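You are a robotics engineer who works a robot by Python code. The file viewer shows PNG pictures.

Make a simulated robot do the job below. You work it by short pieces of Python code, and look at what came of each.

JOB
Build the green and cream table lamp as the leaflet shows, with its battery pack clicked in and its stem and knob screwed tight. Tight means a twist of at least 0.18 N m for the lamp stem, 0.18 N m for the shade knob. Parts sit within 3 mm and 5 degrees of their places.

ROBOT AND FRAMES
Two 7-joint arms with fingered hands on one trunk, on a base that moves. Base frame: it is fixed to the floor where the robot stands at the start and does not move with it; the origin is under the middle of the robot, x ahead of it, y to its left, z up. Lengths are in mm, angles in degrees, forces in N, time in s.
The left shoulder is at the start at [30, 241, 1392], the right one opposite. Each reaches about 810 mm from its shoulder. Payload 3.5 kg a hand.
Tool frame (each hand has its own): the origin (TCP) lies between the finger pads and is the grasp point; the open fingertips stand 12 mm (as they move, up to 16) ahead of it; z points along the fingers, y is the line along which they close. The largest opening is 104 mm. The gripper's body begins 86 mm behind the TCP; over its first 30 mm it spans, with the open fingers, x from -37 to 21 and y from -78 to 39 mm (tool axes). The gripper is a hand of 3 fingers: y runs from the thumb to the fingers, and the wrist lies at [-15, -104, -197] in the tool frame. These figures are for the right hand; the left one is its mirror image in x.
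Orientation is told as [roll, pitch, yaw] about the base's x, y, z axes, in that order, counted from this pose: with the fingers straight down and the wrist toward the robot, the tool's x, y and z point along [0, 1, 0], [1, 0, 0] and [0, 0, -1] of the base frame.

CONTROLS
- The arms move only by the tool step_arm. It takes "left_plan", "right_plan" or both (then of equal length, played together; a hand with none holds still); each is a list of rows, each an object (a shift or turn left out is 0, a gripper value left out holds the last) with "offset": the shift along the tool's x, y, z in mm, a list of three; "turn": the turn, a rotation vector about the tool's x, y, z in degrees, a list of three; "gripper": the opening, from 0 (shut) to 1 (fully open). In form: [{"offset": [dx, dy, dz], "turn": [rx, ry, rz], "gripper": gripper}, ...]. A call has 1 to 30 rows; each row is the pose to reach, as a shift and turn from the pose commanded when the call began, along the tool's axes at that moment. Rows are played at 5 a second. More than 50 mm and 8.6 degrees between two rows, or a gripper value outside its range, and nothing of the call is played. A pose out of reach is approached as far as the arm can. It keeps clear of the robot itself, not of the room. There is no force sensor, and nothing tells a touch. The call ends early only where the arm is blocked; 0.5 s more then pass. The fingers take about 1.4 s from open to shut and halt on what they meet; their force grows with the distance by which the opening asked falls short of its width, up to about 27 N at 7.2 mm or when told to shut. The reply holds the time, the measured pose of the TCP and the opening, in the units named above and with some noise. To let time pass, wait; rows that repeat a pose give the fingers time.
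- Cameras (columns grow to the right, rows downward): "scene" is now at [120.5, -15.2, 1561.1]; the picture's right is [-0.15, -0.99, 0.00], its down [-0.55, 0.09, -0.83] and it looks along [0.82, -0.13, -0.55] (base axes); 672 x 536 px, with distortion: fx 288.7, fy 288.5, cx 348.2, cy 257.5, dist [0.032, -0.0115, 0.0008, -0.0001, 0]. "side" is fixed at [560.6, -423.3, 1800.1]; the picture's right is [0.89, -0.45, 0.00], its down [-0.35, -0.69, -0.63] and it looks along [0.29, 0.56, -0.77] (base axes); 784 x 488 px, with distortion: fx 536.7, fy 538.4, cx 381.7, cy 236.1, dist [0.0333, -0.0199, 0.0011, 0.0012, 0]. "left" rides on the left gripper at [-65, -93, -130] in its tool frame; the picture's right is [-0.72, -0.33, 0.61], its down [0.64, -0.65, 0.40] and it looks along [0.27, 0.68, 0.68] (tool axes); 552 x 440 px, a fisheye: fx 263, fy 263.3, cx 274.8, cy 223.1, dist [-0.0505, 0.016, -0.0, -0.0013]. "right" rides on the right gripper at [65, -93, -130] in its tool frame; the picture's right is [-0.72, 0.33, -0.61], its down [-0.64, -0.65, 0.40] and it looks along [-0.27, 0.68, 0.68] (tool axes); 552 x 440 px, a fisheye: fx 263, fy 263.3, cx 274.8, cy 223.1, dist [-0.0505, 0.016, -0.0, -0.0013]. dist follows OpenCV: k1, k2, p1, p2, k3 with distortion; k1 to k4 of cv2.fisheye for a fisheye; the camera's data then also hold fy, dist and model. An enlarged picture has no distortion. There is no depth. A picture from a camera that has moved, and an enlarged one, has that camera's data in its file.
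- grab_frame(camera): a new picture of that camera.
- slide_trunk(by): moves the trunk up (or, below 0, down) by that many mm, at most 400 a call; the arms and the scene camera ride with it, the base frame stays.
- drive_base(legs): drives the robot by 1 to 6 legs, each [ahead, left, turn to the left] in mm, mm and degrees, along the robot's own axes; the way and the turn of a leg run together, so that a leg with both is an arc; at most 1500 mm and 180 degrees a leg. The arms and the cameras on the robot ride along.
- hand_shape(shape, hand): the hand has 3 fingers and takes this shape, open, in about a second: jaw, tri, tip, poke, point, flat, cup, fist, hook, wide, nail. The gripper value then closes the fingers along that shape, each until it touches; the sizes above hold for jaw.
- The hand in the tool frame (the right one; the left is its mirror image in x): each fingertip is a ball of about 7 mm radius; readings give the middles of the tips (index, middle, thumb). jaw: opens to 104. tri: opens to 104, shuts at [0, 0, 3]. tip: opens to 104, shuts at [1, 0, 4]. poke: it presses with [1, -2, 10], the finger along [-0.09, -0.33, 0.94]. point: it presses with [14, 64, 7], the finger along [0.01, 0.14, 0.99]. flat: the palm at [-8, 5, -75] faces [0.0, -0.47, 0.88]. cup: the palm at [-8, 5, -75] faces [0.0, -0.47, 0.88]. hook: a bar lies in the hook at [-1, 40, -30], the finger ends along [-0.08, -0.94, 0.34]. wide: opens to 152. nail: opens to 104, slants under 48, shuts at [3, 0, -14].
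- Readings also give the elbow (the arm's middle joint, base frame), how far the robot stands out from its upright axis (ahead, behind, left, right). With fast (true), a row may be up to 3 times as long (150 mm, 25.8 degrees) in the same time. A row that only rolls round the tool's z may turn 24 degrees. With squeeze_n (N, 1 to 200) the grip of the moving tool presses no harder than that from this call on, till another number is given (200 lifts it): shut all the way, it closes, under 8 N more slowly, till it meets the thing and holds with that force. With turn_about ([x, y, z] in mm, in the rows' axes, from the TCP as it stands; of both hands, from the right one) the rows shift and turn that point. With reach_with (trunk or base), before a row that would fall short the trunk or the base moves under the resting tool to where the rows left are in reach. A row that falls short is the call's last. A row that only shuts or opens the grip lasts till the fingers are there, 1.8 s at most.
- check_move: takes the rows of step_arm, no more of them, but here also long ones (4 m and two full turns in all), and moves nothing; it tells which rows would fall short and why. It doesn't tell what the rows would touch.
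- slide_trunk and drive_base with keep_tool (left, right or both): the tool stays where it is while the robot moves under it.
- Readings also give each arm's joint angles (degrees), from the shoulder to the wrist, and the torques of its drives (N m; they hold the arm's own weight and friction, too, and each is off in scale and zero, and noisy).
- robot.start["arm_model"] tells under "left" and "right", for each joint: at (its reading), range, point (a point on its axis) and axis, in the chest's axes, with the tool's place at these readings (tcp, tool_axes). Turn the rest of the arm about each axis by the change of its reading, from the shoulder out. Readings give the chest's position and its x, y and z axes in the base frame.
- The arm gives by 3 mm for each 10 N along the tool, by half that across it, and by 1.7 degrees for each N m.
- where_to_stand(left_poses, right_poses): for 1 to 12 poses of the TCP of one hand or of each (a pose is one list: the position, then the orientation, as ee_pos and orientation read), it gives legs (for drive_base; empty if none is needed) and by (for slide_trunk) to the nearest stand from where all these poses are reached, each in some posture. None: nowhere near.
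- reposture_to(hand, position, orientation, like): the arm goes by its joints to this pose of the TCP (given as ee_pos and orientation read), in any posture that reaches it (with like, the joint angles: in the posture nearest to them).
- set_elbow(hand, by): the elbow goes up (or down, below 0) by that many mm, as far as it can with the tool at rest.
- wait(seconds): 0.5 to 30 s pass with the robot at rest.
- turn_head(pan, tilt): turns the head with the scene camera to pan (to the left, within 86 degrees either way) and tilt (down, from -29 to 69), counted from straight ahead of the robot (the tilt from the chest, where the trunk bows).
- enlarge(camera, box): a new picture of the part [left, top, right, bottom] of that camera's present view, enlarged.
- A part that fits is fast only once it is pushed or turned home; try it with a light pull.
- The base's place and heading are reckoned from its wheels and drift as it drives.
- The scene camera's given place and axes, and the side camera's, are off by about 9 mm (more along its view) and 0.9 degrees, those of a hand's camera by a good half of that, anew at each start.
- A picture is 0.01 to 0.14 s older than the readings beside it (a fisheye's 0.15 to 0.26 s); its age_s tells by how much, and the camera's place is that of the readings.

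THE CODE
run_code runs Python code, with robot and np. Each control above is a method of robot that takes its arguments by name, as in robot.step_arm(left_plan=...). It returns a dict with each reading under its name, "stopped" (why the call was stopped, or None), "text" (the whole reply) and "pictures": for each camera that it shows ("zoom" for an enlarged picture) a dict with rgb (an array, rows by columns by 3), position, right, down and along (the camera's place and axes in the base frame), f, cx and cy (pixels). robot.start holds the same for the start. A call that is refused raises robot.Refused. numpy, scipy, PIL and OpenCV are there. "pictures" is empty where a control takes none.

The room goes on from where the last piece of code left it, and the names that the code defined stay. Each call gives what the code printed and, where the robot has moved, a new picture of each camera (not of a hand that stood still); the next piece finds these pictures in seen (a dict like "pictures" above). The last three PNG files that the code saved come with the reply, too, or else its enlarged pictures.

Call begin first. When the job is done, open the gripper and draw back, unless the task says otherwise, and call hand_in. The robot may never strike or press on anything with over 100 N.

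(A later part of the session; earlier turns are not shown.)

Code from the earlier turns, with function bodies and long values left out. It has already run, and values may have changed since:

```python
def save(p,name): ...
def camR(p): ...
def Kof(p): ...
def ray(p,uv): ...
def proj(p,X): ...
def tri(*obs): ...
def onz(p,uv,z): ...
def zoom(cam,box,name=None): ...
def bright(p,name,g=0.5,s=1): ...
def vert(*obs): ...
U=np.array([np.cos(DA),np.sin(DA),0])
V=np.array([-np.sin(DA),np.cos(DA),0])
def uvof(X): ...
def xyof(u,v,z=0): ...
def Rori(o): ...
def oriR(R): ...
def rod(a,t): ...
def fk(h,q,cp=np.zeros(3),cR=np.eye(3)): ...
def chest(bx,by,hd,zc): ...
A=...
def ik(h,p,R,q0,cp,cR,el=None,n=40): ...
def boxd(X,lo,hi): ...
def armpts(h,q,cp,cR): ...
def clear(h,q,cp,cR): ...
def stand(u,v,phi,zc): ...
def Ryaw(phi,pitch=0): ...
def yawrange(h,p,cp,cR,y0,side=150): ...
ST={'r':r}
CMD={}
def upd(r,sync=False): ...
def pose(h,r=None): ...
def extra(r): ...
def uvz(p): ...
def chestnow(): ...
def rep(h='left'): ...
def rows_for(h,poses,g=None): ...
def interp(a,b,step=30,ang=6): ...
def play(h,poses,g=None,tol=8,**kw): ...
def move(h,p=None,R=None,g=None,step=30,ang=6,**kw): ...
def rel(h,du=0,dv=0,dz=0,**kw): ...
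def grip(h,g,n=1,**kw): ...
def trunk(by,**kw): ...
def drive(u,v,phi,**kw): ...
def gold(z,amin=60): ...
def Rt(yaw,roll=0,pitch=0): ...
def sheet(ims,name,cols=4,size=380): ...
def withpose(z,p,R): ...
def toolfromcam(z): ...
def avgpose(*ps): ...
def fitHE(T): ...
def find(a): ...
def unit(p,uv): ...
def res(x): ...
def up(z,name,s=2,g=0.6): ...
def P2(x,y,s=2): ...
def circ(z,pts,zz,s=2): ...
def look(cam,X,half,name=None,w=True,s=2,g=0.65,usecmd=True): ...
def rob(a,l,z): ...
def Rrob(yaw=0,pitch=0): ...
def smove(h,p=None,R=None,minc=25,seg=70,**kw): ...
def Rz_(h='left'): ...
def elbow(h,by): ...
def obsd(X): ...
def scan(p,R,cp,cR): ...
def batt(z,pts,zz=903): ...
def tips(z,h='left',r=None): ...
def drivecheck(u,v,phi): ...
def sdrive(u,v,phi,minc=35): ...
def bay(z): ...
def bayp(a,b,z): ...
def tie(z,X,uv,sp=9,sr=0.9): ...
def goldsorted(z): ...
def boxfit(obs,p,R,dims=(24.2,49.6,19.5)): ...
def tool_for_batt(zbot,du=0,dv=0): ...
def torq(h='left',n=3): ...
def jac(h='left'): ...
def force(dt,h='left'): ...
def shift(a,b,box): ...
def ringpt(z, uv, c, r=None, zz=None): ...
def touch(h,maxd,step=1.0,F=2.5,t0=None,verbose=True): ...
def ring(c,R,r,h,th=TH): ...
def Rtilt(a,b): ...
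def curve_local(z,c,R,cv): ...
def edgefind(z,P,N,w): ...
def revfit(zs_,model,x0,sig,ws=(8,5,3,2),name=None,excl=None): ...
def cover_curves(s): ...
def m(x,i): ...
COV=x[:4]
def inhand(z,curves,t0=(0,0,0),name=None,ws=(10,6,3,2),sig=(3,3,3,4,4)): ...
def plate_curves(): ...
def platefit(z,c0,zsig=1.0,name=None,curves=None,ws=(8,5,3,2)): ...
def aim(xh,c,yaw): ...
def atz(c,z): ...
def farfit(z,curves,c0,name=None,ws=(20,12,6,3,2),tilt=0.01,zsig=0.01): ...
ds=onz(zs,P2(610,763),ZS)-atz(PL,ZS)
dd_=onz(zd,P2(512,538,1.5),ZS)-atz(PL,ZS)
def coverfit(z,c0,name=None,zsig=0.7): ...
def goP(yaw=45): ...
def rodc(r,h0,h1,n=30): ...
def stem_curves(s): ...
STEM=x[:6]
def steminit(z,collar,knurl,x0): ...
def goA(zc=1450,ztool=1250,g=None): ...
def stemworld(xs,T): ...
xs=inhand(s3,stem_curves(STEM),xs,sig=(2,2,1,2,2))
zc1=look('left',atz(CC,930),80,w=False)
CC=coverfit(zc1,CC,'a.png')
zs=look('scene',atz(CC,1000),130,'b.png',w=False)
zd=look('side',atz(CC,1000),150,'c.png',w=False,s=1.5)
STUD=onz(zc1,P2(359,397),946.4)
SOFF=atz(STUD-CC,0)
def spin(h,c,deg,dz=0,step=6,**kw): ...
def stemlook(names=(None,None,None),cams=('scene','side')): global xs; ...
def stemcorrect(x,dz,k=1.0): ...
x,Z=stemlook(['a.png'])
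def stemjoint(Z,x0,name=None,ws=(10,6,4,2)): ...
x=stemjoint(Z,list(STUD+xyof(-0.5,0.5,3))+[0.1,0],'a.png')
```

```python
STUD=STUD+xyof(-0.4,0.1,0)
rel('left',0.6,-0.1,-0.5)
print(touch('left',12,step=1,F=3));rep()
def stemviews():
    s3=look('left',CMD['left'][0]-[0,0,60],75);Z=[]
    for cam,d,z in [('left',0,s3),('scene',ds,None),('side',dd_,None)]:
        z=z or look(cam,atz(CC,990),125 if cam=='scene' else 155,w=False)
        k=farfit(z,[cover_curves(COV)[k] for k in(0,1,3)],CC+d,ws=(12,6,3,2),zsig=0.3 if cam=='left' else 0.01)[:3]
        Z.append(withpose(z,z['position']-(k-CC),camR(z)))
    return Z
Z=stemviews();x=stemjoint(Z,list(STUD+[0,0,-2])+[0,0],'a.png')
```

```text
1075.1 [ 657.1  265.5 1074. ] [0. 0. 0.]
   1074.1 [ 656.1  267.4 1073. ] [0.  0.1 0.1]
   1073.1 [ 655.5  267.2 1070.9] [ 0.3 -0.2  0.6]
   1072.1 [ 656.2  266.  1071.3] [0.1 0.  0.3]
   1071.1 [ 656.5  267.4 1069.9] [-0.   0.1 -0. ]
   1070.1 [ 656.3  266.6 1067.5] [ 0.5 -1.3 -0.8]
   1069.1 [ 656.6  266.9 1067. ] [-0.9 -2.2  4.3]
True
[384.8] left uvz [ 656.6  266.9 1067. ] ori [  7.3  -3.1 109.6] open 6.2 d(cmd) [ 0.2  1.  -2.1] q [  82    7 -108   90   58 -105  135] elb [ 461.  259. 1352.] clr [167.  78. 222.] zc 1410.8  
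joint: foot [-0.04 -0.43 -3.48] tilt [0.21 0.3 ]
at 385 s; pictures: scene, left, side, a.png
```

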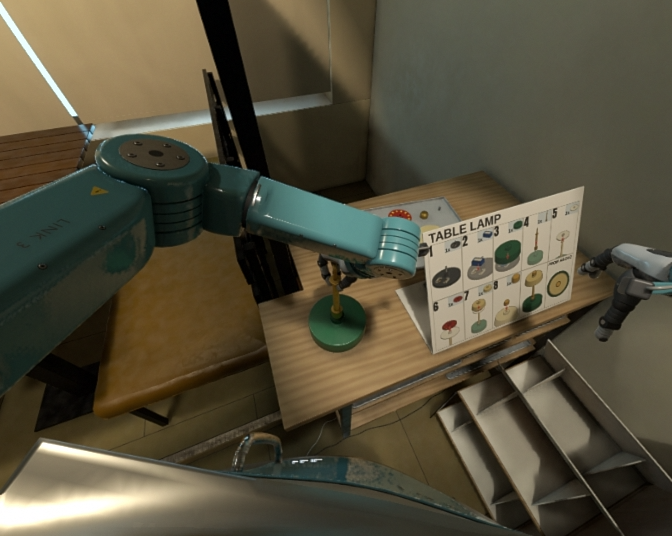

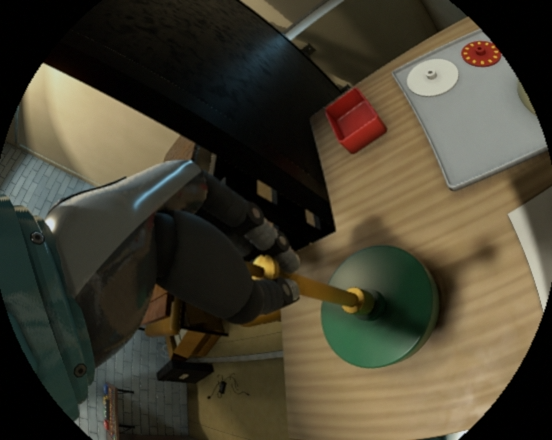

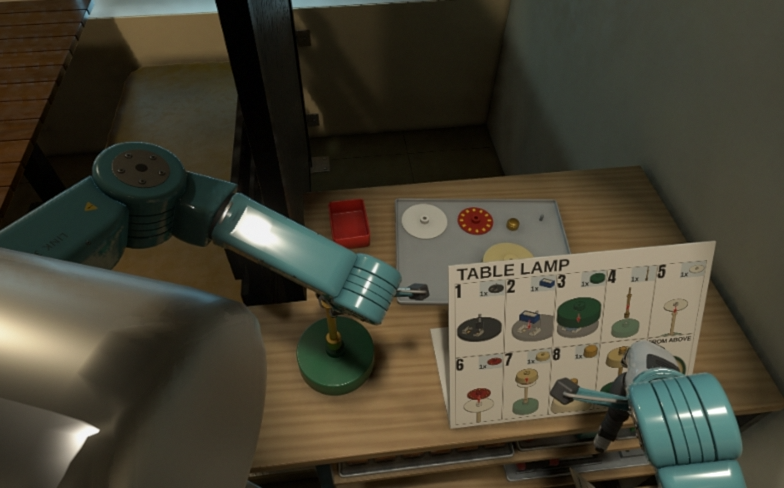

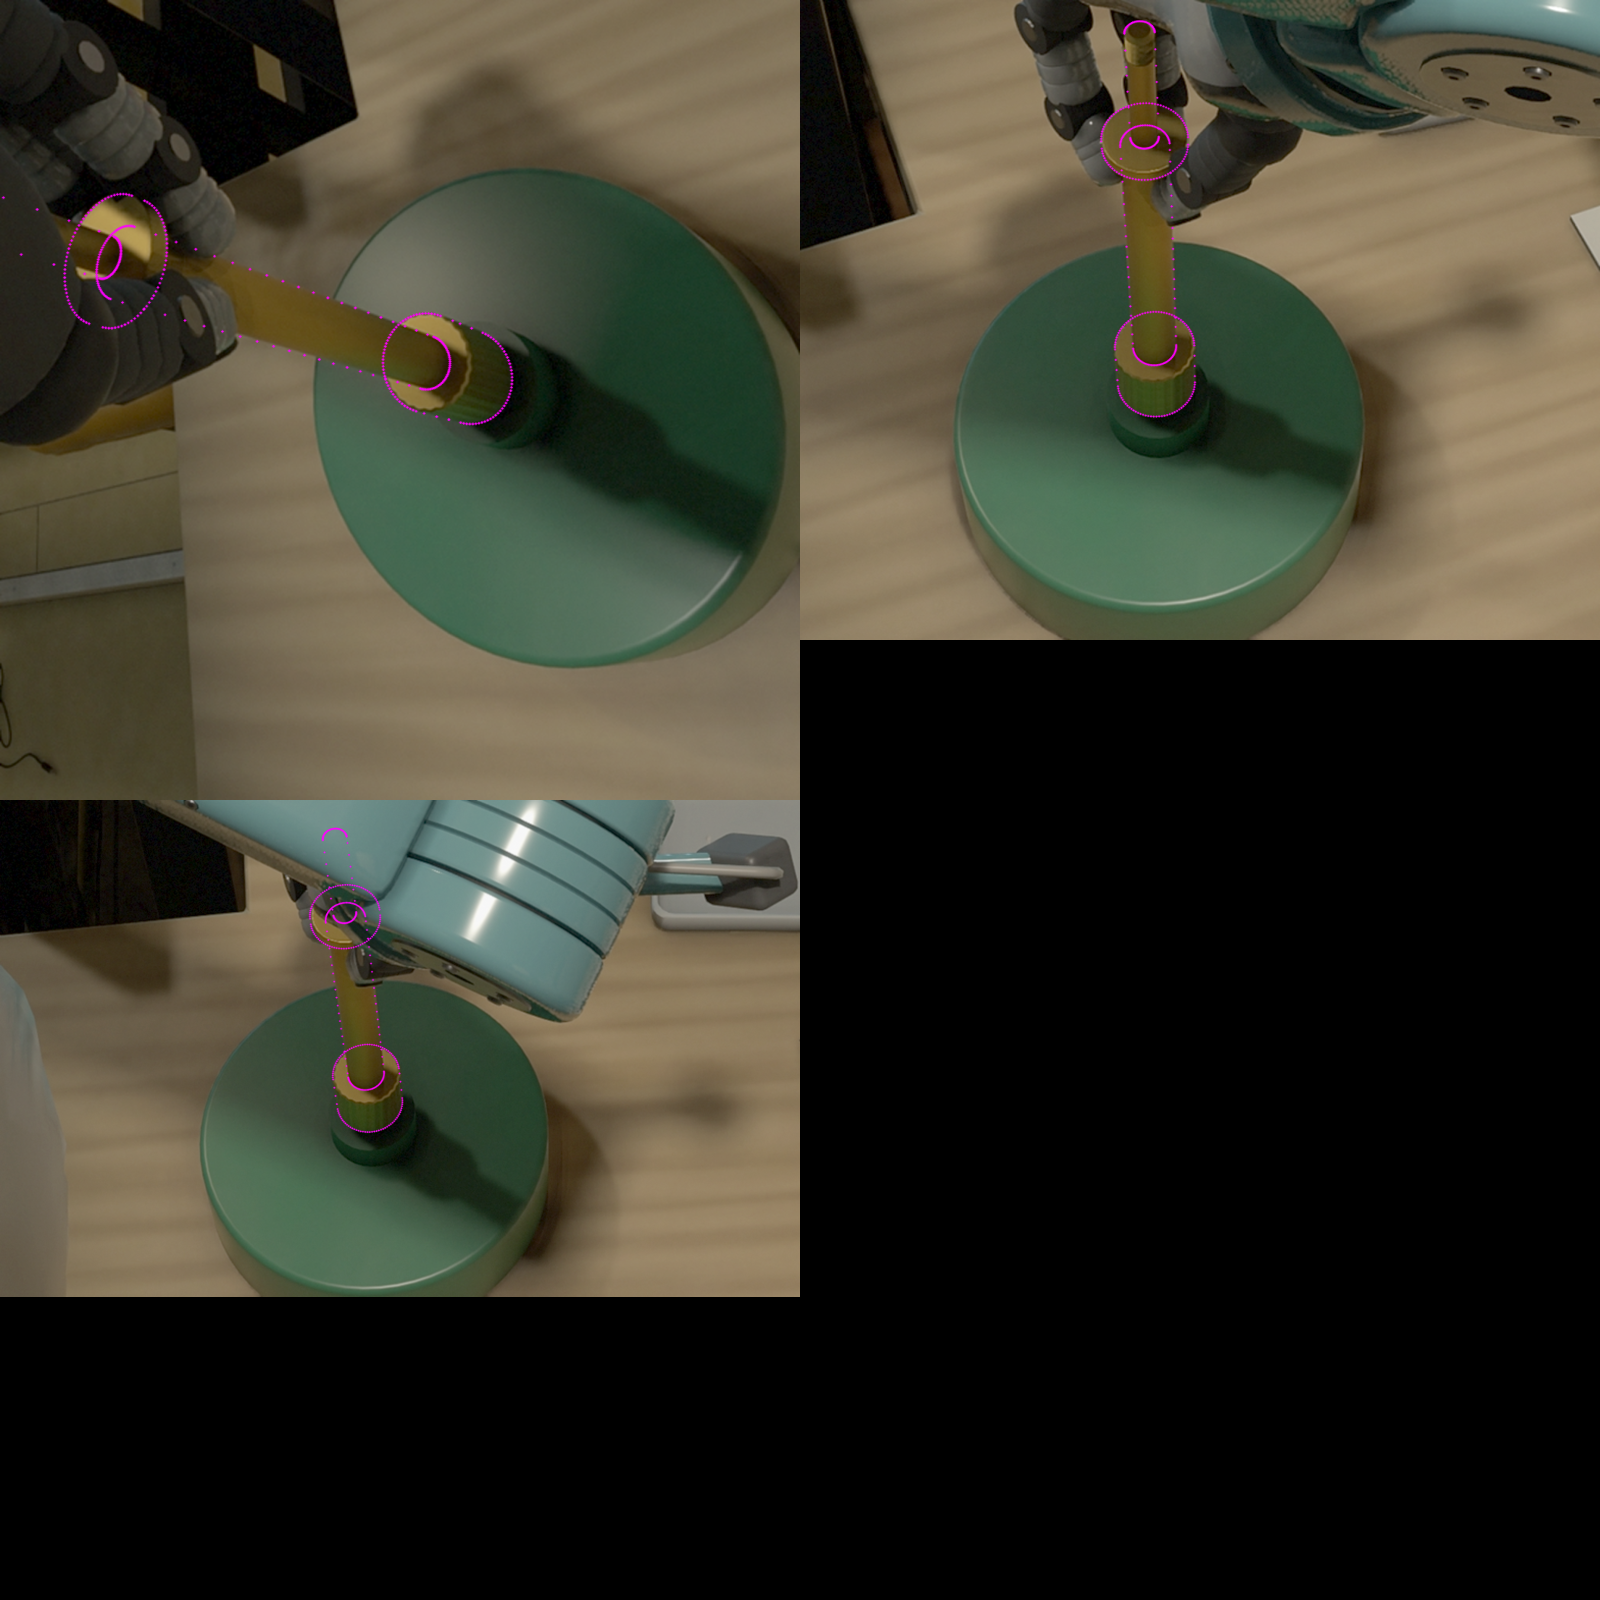

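```python
AX=STUD+xyof(1.0,-0.3,0)
for k in range(3):
    spin('left',AX,-50,dz=-0.5,step=5);rep()
    Z=stemviews();x=stemjoint(Z,x,'a.png',ws=(6,4,2))
    if np.hypot(x[3],x[4])>1.5: break
```

```text
[387.7] left uvz [ 655.6  264.3 1068.4] ori [ 7.5 -2.9 59.9] open 6.3 d(cmd) [-1.2  0.4 -0.2] q [  91   20 -120  113   38  -80  108] elb [ 399.  289. 1390.] clr [150. 128. 220.] zc 1405.5  ["left joints allow a turn about the tool's z of: [60.0, -100.0]"]
joint: foot [ 0.08 -0.14 -4.25] tilt [ 0.06 -0.2 ]
[390.7] left uvz [ 655.1  263.7 1066.9] ori [ 7.3 -2.6  9.7] open 6.3 d(cmd) [-0.5  1.4 -1.2] q [  96   34 -127  114   31  -35   65] elb [ 321.  299. 1416.] clr [169. 145. 220.] zc 1408.6  ["left joints allow a turn about the tool's z of: [20.0, -140.0]"]
joint: foot [ 0.17  0.58 -5.85] tilt [0.12 0.19]
[393.6] left uvz [ 653.5  262.2 1067.2] ori [  7.   -2.7 -39.9] open 5.6 d(cmd) [-0.1  0.1 -0.4] q [ 106   23 -145   93    0   23   70] elb [ 372.  291. 1463.] clr [101. 149. 221.] zc 1410.6  ["left joints allow a turn about the tool's z of: [270.0, -190.0]"]
joint: foot [ 0.06  0.22 -5.48] tilt [0.09 0.39]
at 394 s; pictures: scene, left, side, a.png
```

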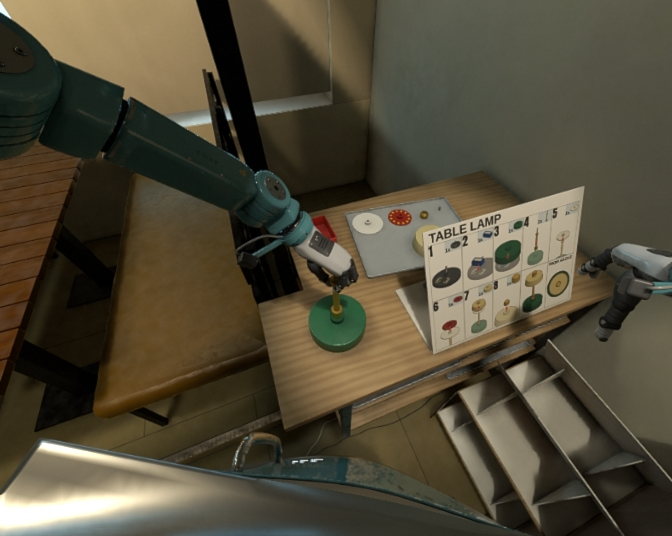

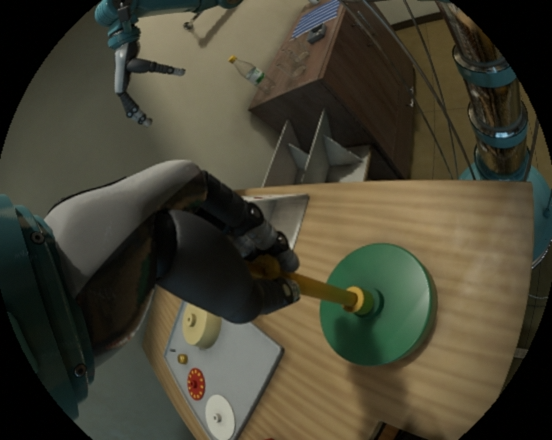

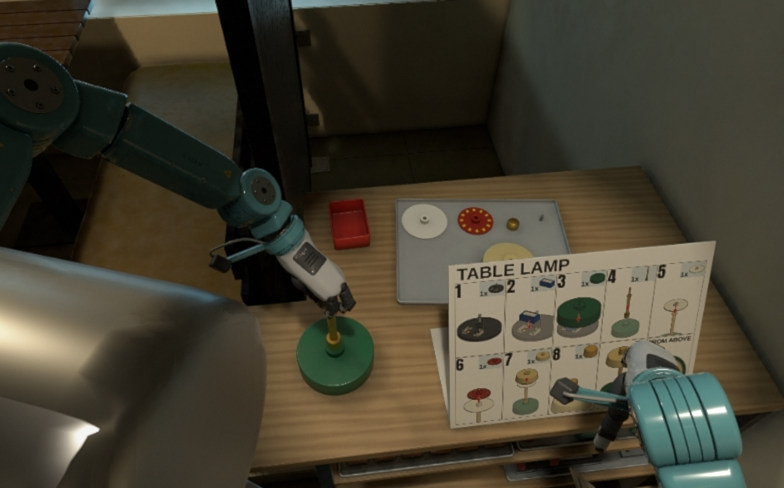

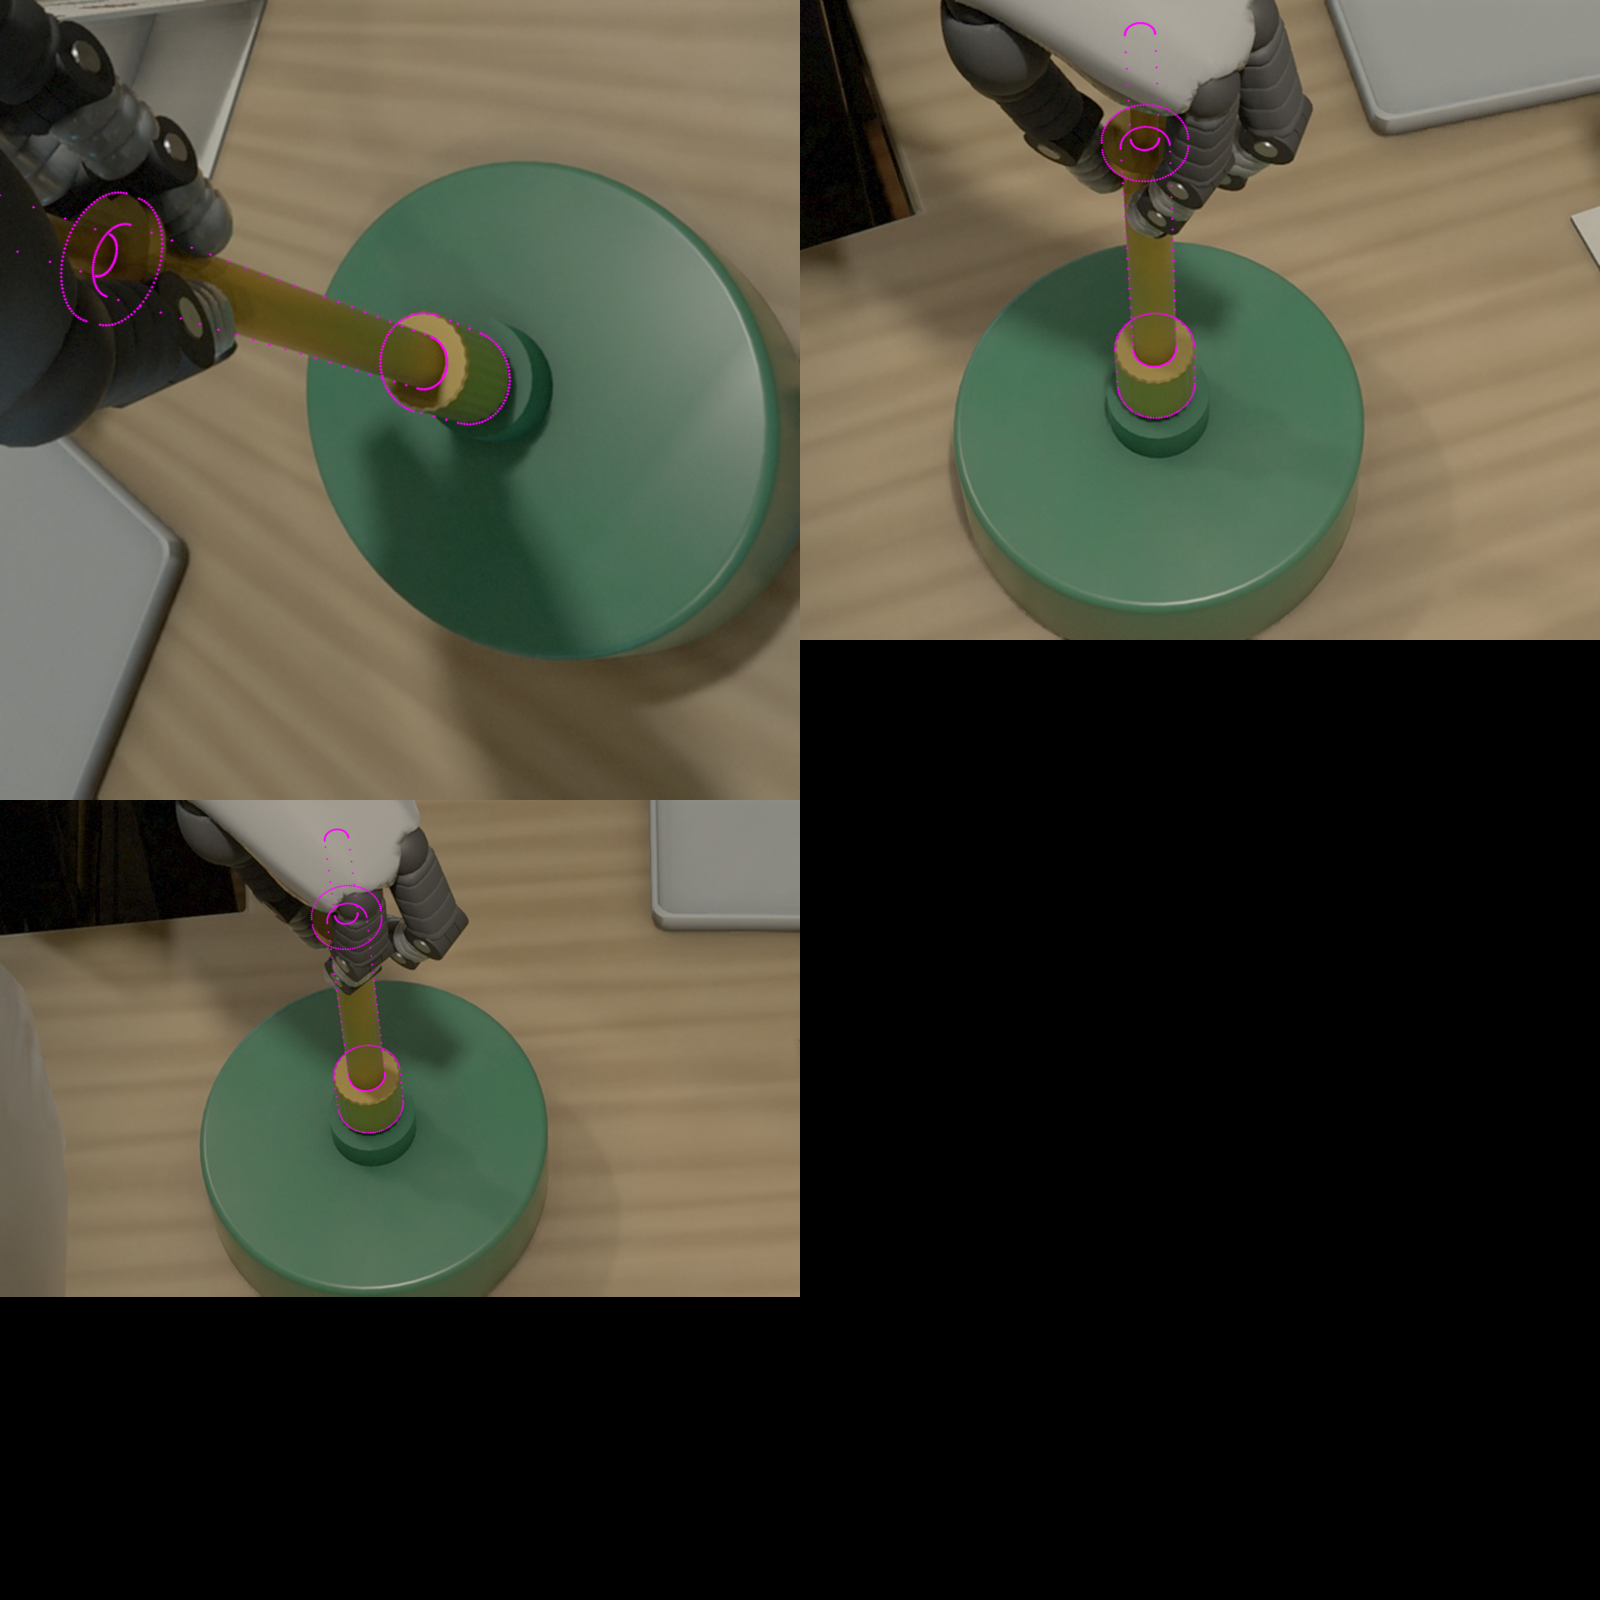

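```python
rel('left',dz=0.7)
grip('left',0.2,2);Z=stemviews();x=stemjoint(Z,x,ws=(6,4,2))
if np.hypot(x[3],x[4])<1.5:
    grip('left',0.45,1);Z=stemviews();x=stemjoint(Z,x,'a.png',ws=(6,4,2));rep()
```

```text
joint: foot [ 0.03 -0.08 -4.8 ] tilt [0.06 0.38]
joint: foot [-0.01 -0.01 -4.94] tilt [0.09 0.43]
[397.9] left uvz [ 654.5  264.1 1065.3] ori [  6.9  -2.6 -39.9] open 46.2 d(cmd) [ 0.9  2.  -3. ] q [ 106   23 -145   93    0   23   70] elb [ 371.  290. 1460.] clr [101. 149. 220.] zc 1410.6
at 398 s; pictures: scene, left, side, a.png
```

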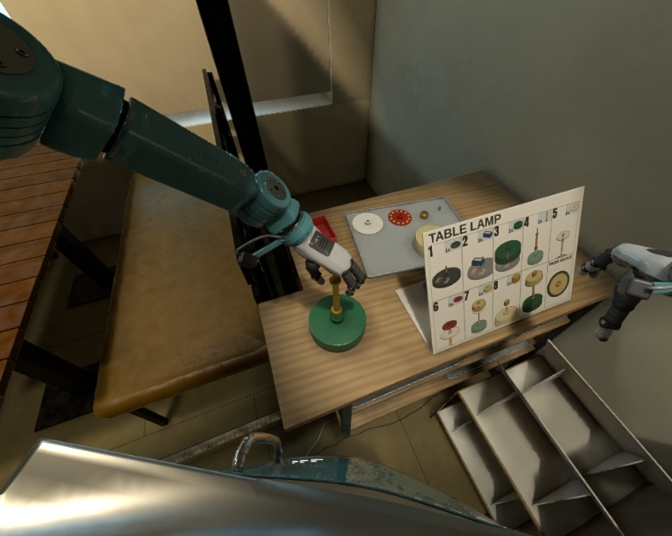

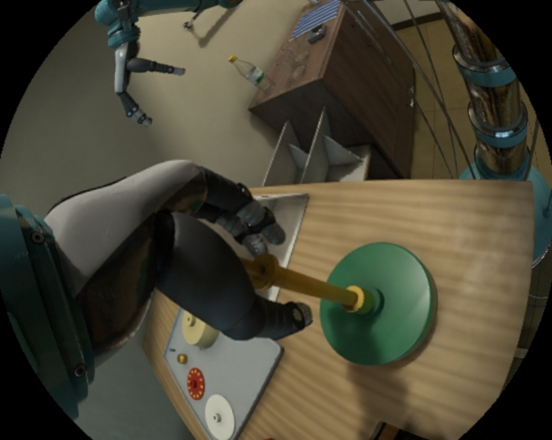

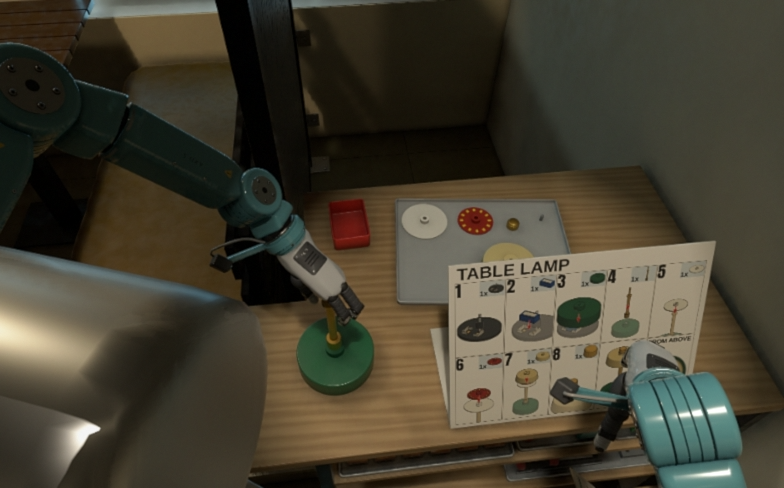

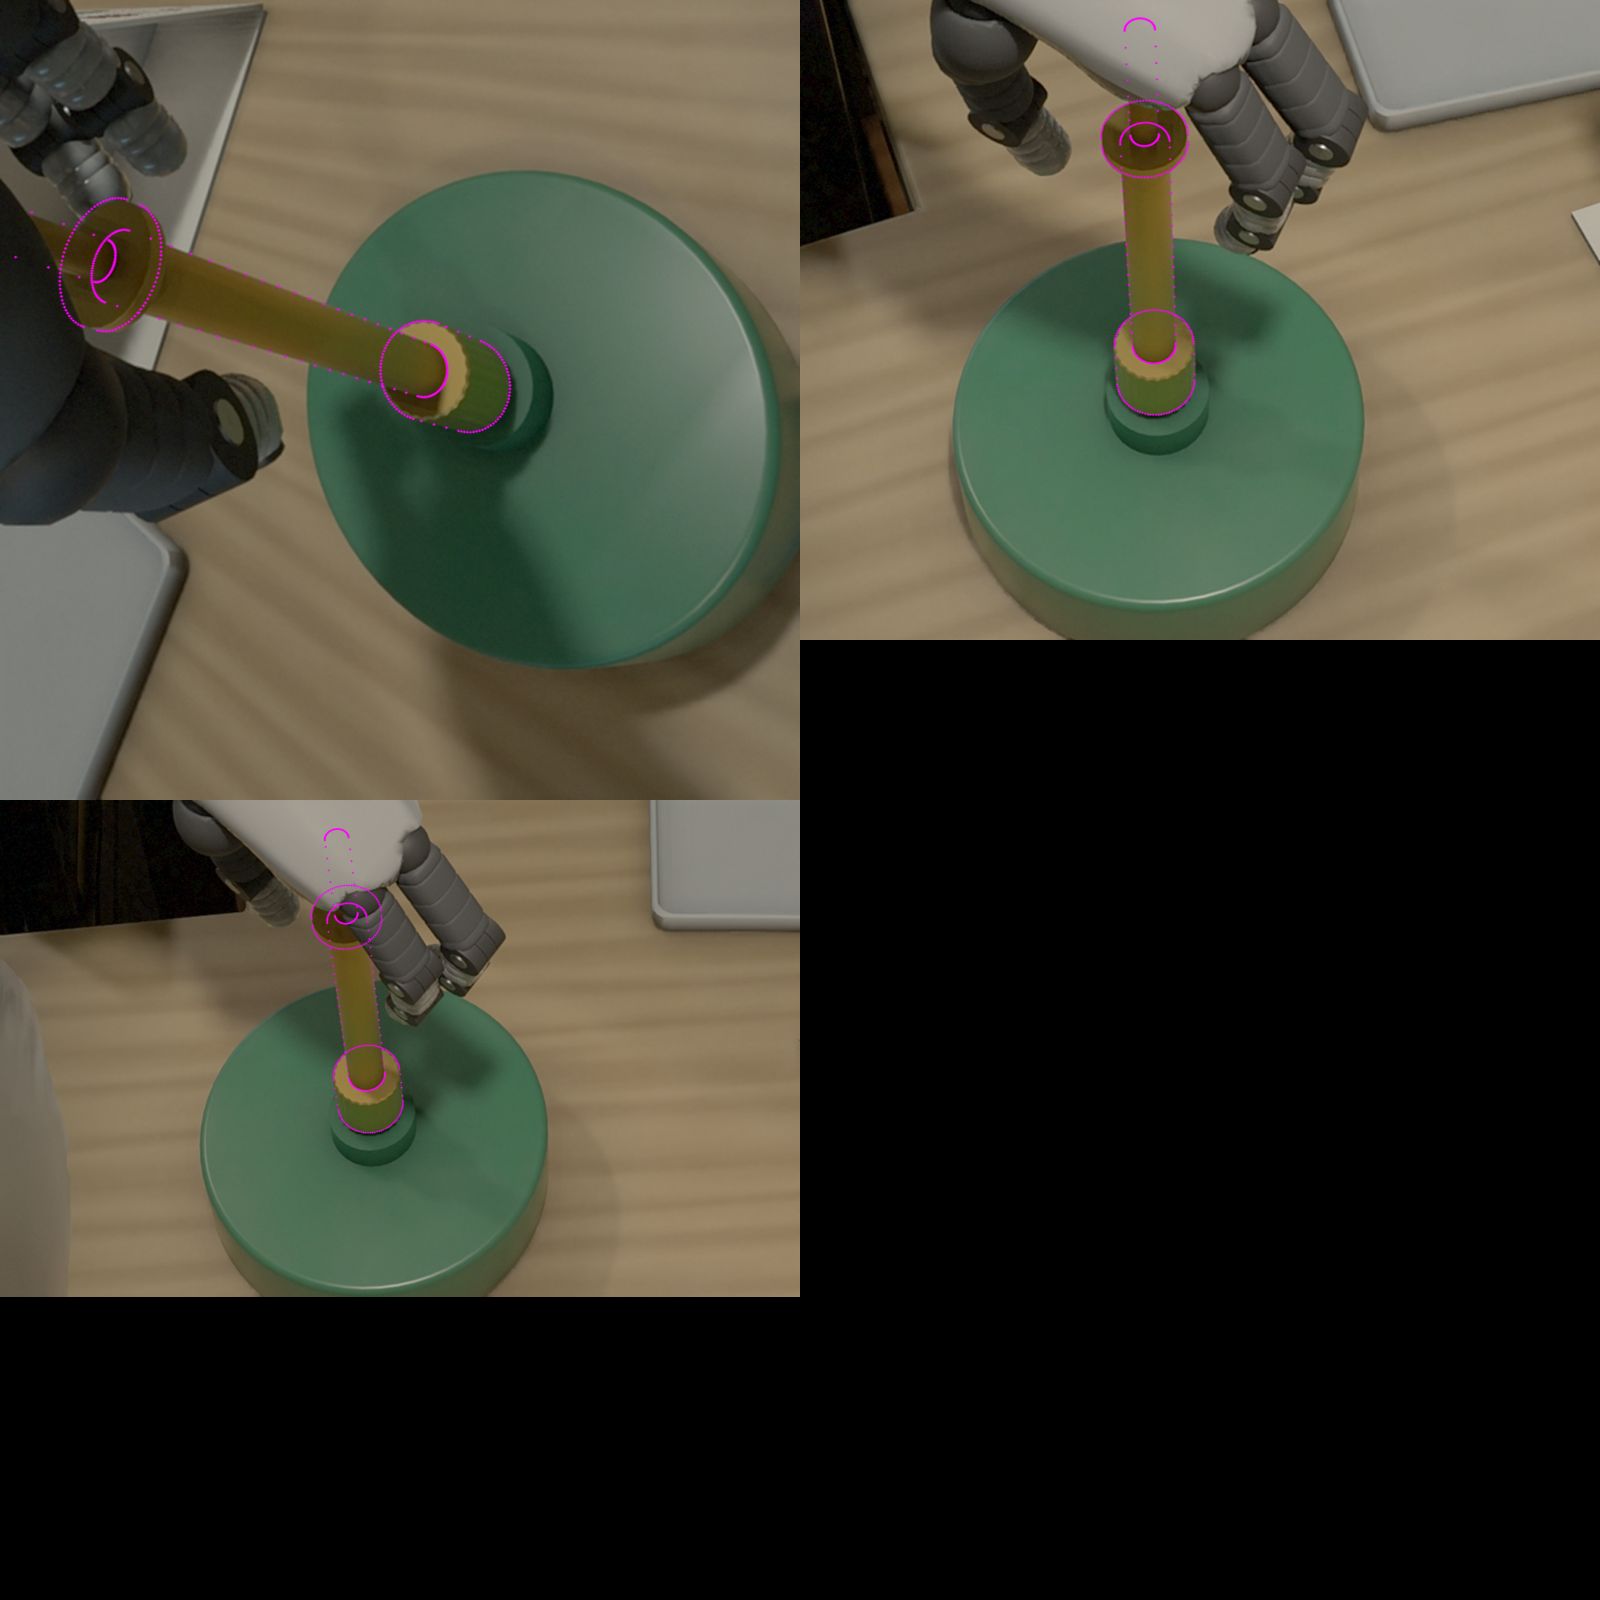

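```python
move('left',atz(AX,1084),Rt(-40),step=4,ang=3)
data=[]
def collar_in_tool(name=None,half=45):
    z=look('left',CMD['left'][0]-[0,0,15],half);p,R=z['tool'];pc,Rc=CMD['left']
    x,sd=revfit([z],lambda x,i:(x,np.eye(3),stem_curves(STEM)[:3]),COL,[2,2,1.5],(10,6,3,2),name);return (x-p)@R,x
COL=atz(AX,1080.7)
for yw in [-40,0,40,80,110]:
    if yw!=-40: spin('left',AX,yw-y_prev,step=7)
    if yw==40: elbow('left',-180)
    y_prev=yw;t,w=collar_in_tool('a.png');data.append((CMD['left'],t));print(yw,t,uvz(w));rep()
A=np.vstack([np.c_[np.eye(2),R[:2,:2]] for (p,R),t in data]);b=np.concatenate([(p+R@t)[:2] for (p,R),t in data]);sol=np.linalg.lstsq(A,b,rcond=None)[0]
print('axis (cmd)',uvof(sol[:2]),'bias',sol[2:],'res',(A@sol-b).round(2),'AX',uvof(AX))
```

```text
-40 [-1.11 -0.45  3.28] [ 654.65  265.46 1078.25]
[399.7] left uvz [ 655.4  267.1 1081.2] ori [ -0.1   0.  -39.9] open 46.3 d(cmd) [ 0.9  2.7 -2.8] q [ 108   20 -144   88   -8   33   84] elb [ 386.  285. 1469.] clr [ 85. 140. 237.] zc 1407.0  
0 [-0.33 -1.29  2.37] [ 653.87  265.82 1079.22]
[404.2] left uvz [ 655.4  266.8 1081.1] ori [0.1 0.5 0.2] open 46.3 d(cmd) [ 1.   2.4 -2.9] q [  34   26  -38  107 -129   78  168] elb [ 299.  201. 1187.] clr [150. 143. 236.] zc 1408.4  
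[405.6] left uvz [ 653.4  267.9 1081.3] ori [-0.2  0.2 26.1] open 46.3 d(cmd) [-1.1  3.5 -2.7] q [  18    3  -19  114 -164   92  173] elb [ 366.   96. 1126.] clr [183. 144. 208.] zc 1408.4  ['left hand out of reach, approached as far as the arm can: row 5 (row 5: joint 5, 7 at its end (1 is at the shoulder); short by 3.0 mm and 7.0 degrees)', "left joints allow a turn about the tool's z of: [360.0, 0.0]"]
Traceback (most recent call last):
  File "code74", line 9, in <module>
    if yw!=-40: spin('left',AX,yw-y_prev,step=7)
                ~~~~^^^^^^^^^^^^^^^^^^^^^^^^^^^^
  File "code68", line 13, in spin
    return play(h,P,**kw)
  File "code12", line 36, in play
    rep(h);CMD[h]=(p,R);raise RuntimeError(f'move fell short {dp:.1f} {da:.1f} {r["stopped"]} {extra(r)}')
                        ^^^^^^^^^^^^^^^^^^^^^^^^^^^^^^^^^^^^^^^^^^^^^^^^^^^^^^^^^^^^^^^^^^^^^^^^^^^^^^^^^^
RuntimeError: move fell short 4.5 13.9 None ['left hand out of reach, approached as far as the arm can: row 5 (row 5: joint 5, 7 at its end (1 is at the shoulder); short by 3.0 mm and 7.0 degrees)', "left joints allow a turn about the tool's z of: [360.0, 0.0]"]
at 406 s; pictures: scene, left, side, a.png
```

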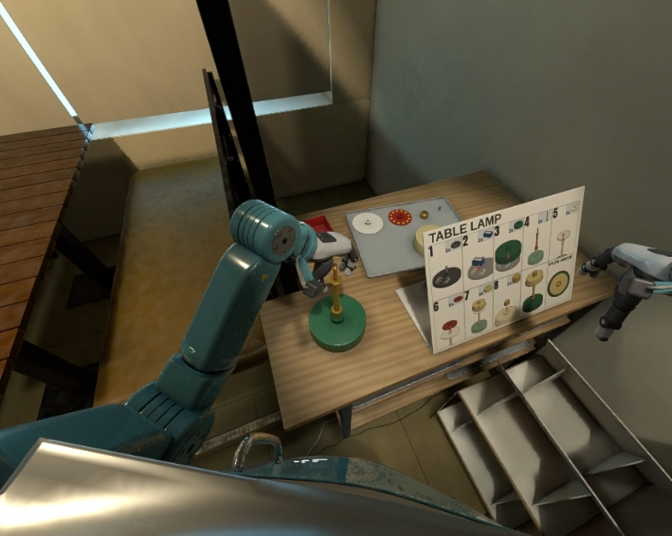

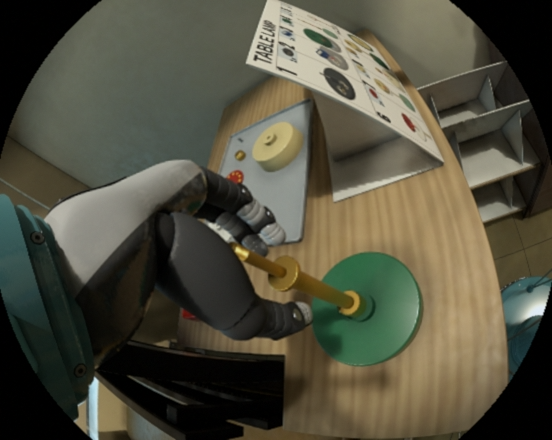

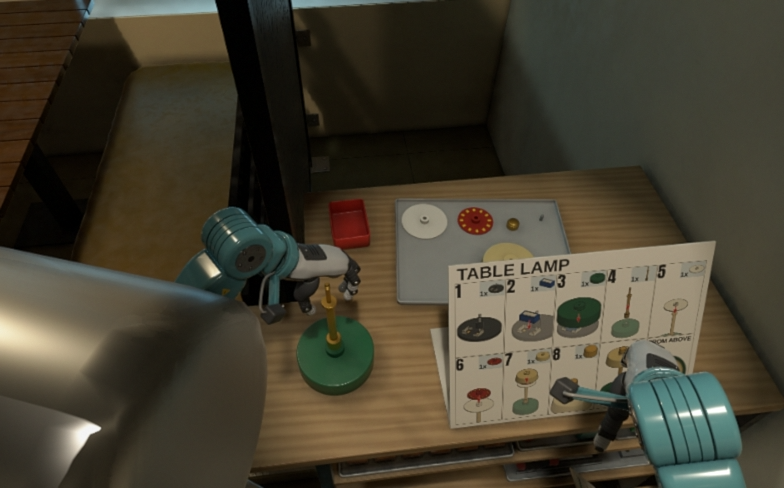

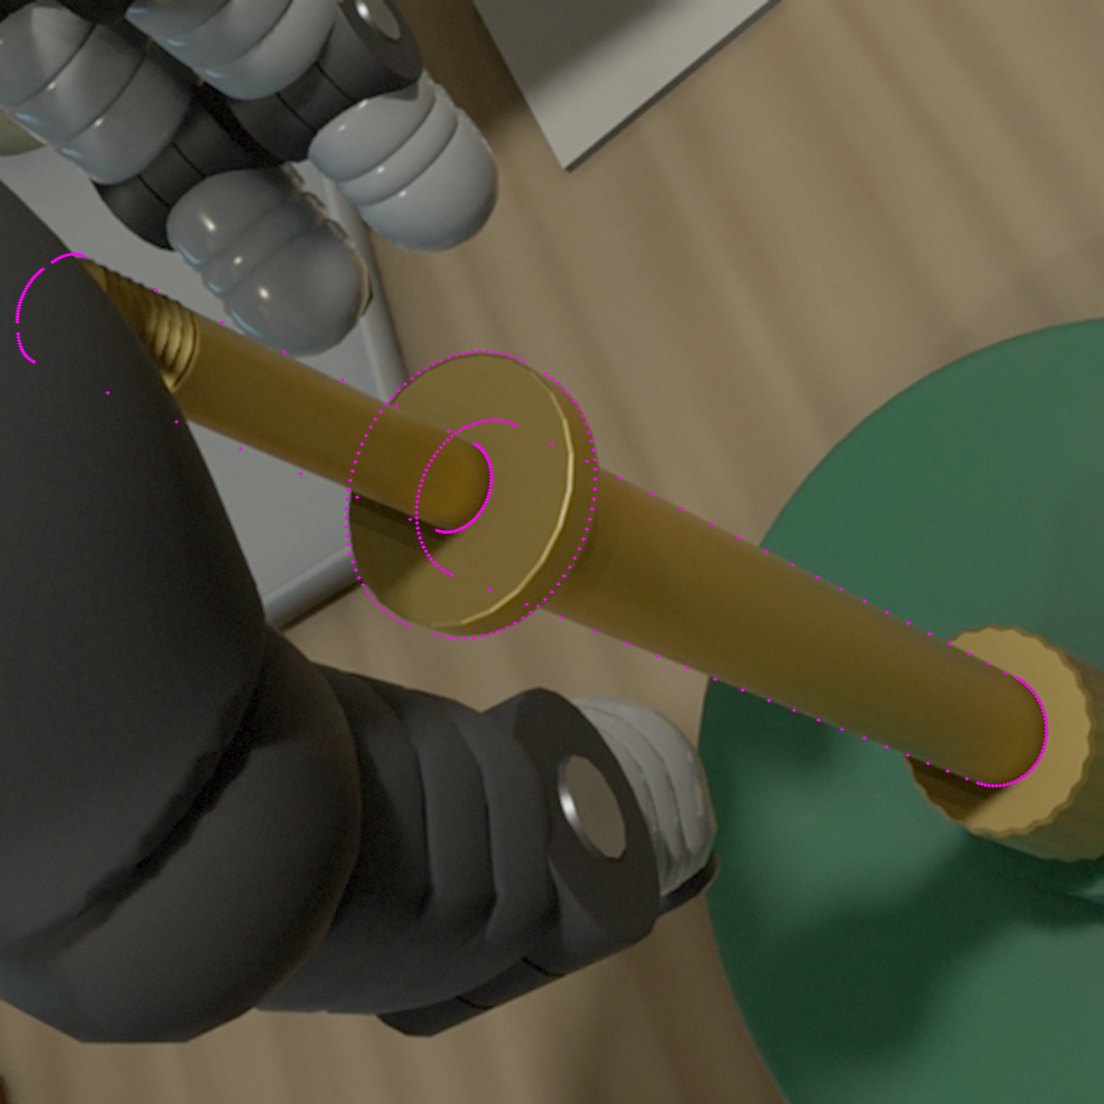

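```python
print(robot.check_move(left_plan=rows_for('left',[(CMD['left'][0]+[0,0,40],CMD['left'][1]),(CMD['left'][0]+[0,0,100],CMD['left'][1])]))['text'])
move('left',R=Rt(10),p=atz(AX,1084),ang=4);rep()
move('left',atz(AX,1130),Rt(0),step=15);rep()
move('left',atz(AX,1180),Rt(0),step=20);rep()
trunk(60)
smove('left',xyof(630,215,1270),Rt(0));rep()
```

```text
every row is in reach
left fingertips at the last pose, as now bent (base frame): [[737.0, 9.0, 1178.0], [736.0, 26.0, 1178.0], [675.0, 13.0, 1179.0]]
[406.9] left uvz [ 654.4  263.7 1085.2] ori [ 0.  -0.1  9.9] open 46.3 d(cmd) [-0.1 -0.7  1.2] q [  23   11  -22  111 -147   90  164] elb [ 341.  134. 1140.] clr [168. 145. 229.] zc 1408.4  ["left joints allow a turn about the tool's z of: [360.0, -10.0]"]
[408.1] left uvz [ 654.4  264.4 1130. ] ori [ 0.1 -0.1 -0.1] open 46.3 d(cmd) [-0.  0.  0.] q [  30   12  -21  111 -137   98  160] elb [ 356.  167. 1161.] clr [152. 154. 244.] zc 1408.4  ["left joints allow a turn about the tool's z of: [360.0, -20.0]"]
[409.1] left uvz [ 652.9  264.9 1180.9] ori [ 0.2  0.  -0. ] open 46.3 d(cmd) [-1.5  0.5  0.9] q [  38   14  -23  113 -131  102  167] elb [ 359.  195. 1187.] clr [151. 174. 266.] zc 1408.2  ["left joints allow a turn about the tool's z of: [350.0, -20.0]"]
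trunk [422.9, -319.3, 1469.8] None []
[411.5] left uvz [ 629.5  214.6 1270.4] ori [ 0.1 -0.4 -0. ] open 46.3 d(cmd) [-0.5 -0.4  0.4] q [  35    9  -19  125 -133  113  173] elb [ 375.  178. 1235.] clr [201. 254. 310.] zc 1469.6  ["left joints allow a turn about the tool's z of: [360.0, 0.0]"]
at 411 s; pictures: scene, right, left, side
```

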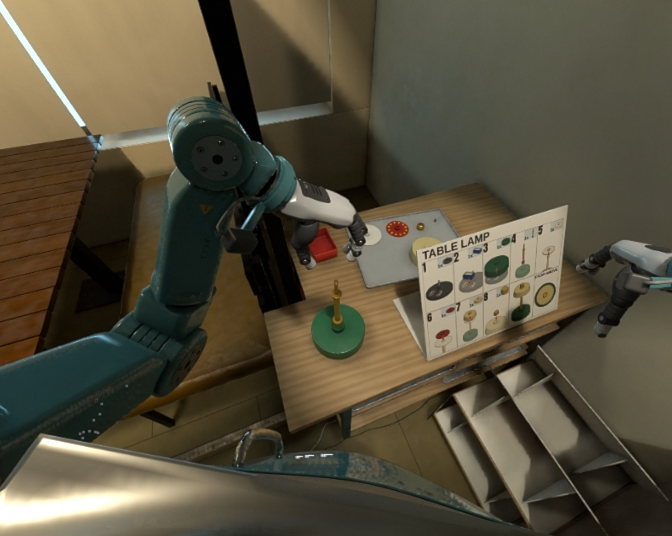

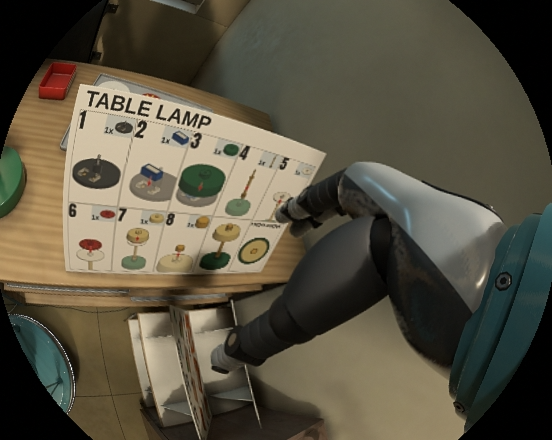

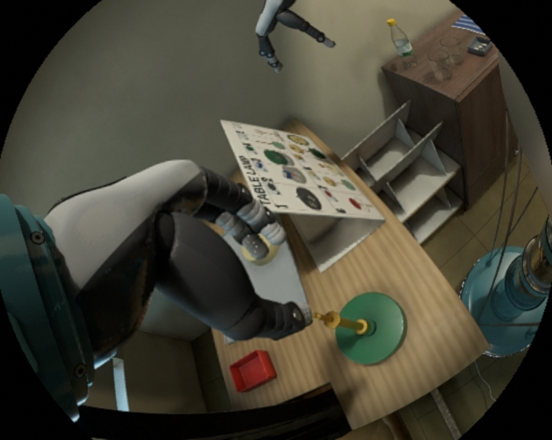

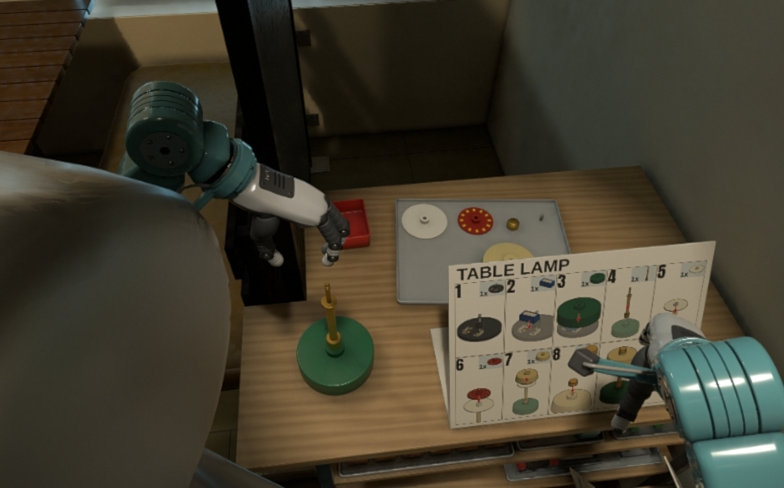

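```python
sdrive(470,-270,55);rep()
p,R=pose('left');pt=rob(440,200,1270);Rr=Rrob(-20)
q,e=ik('left',pt,Rr,[41,40,-30,120,45,-90,25],*chestnow());print(q.round(),e,uvz(pt))
r=upd(robot.reposture_to(hand='left',position=[float(a) for a in pt],orientation=[float(a) for a in oriR(Rr)],like=[float(a) for a in q]),True);rep()
```

```text
base [ 473.22 -267.58] 55.0 None []
[413.3] left uvz [ 620.6   88.7 1269.2] ori [ 0.1 -0.1 -4.3] open 46.3 d(cmd) [0. 0. 0.] q [  35    9  -20  125 -133  113  173] elb [ 362.   69. 1236.] clr [318. 306. 313.] zc 1469.4  
[ 42.  40. -29. 124.  48. -96.  29.] 0.006981901400289222 [ 561.77  207.56 1270.  ]
[418.5] left uvz [ 561.5  207.8 1271. ] ori [ 0.1  0.2 35. ] open 46.7 d(cmd) [0. 0. 0.] q [ 43  40 -30 124  48 -96  29] elb [ 239.  141. 1309.] clr [237. 307. 425.] zc 1469.6
at 418 s; pictures: scene, right, left, side
```

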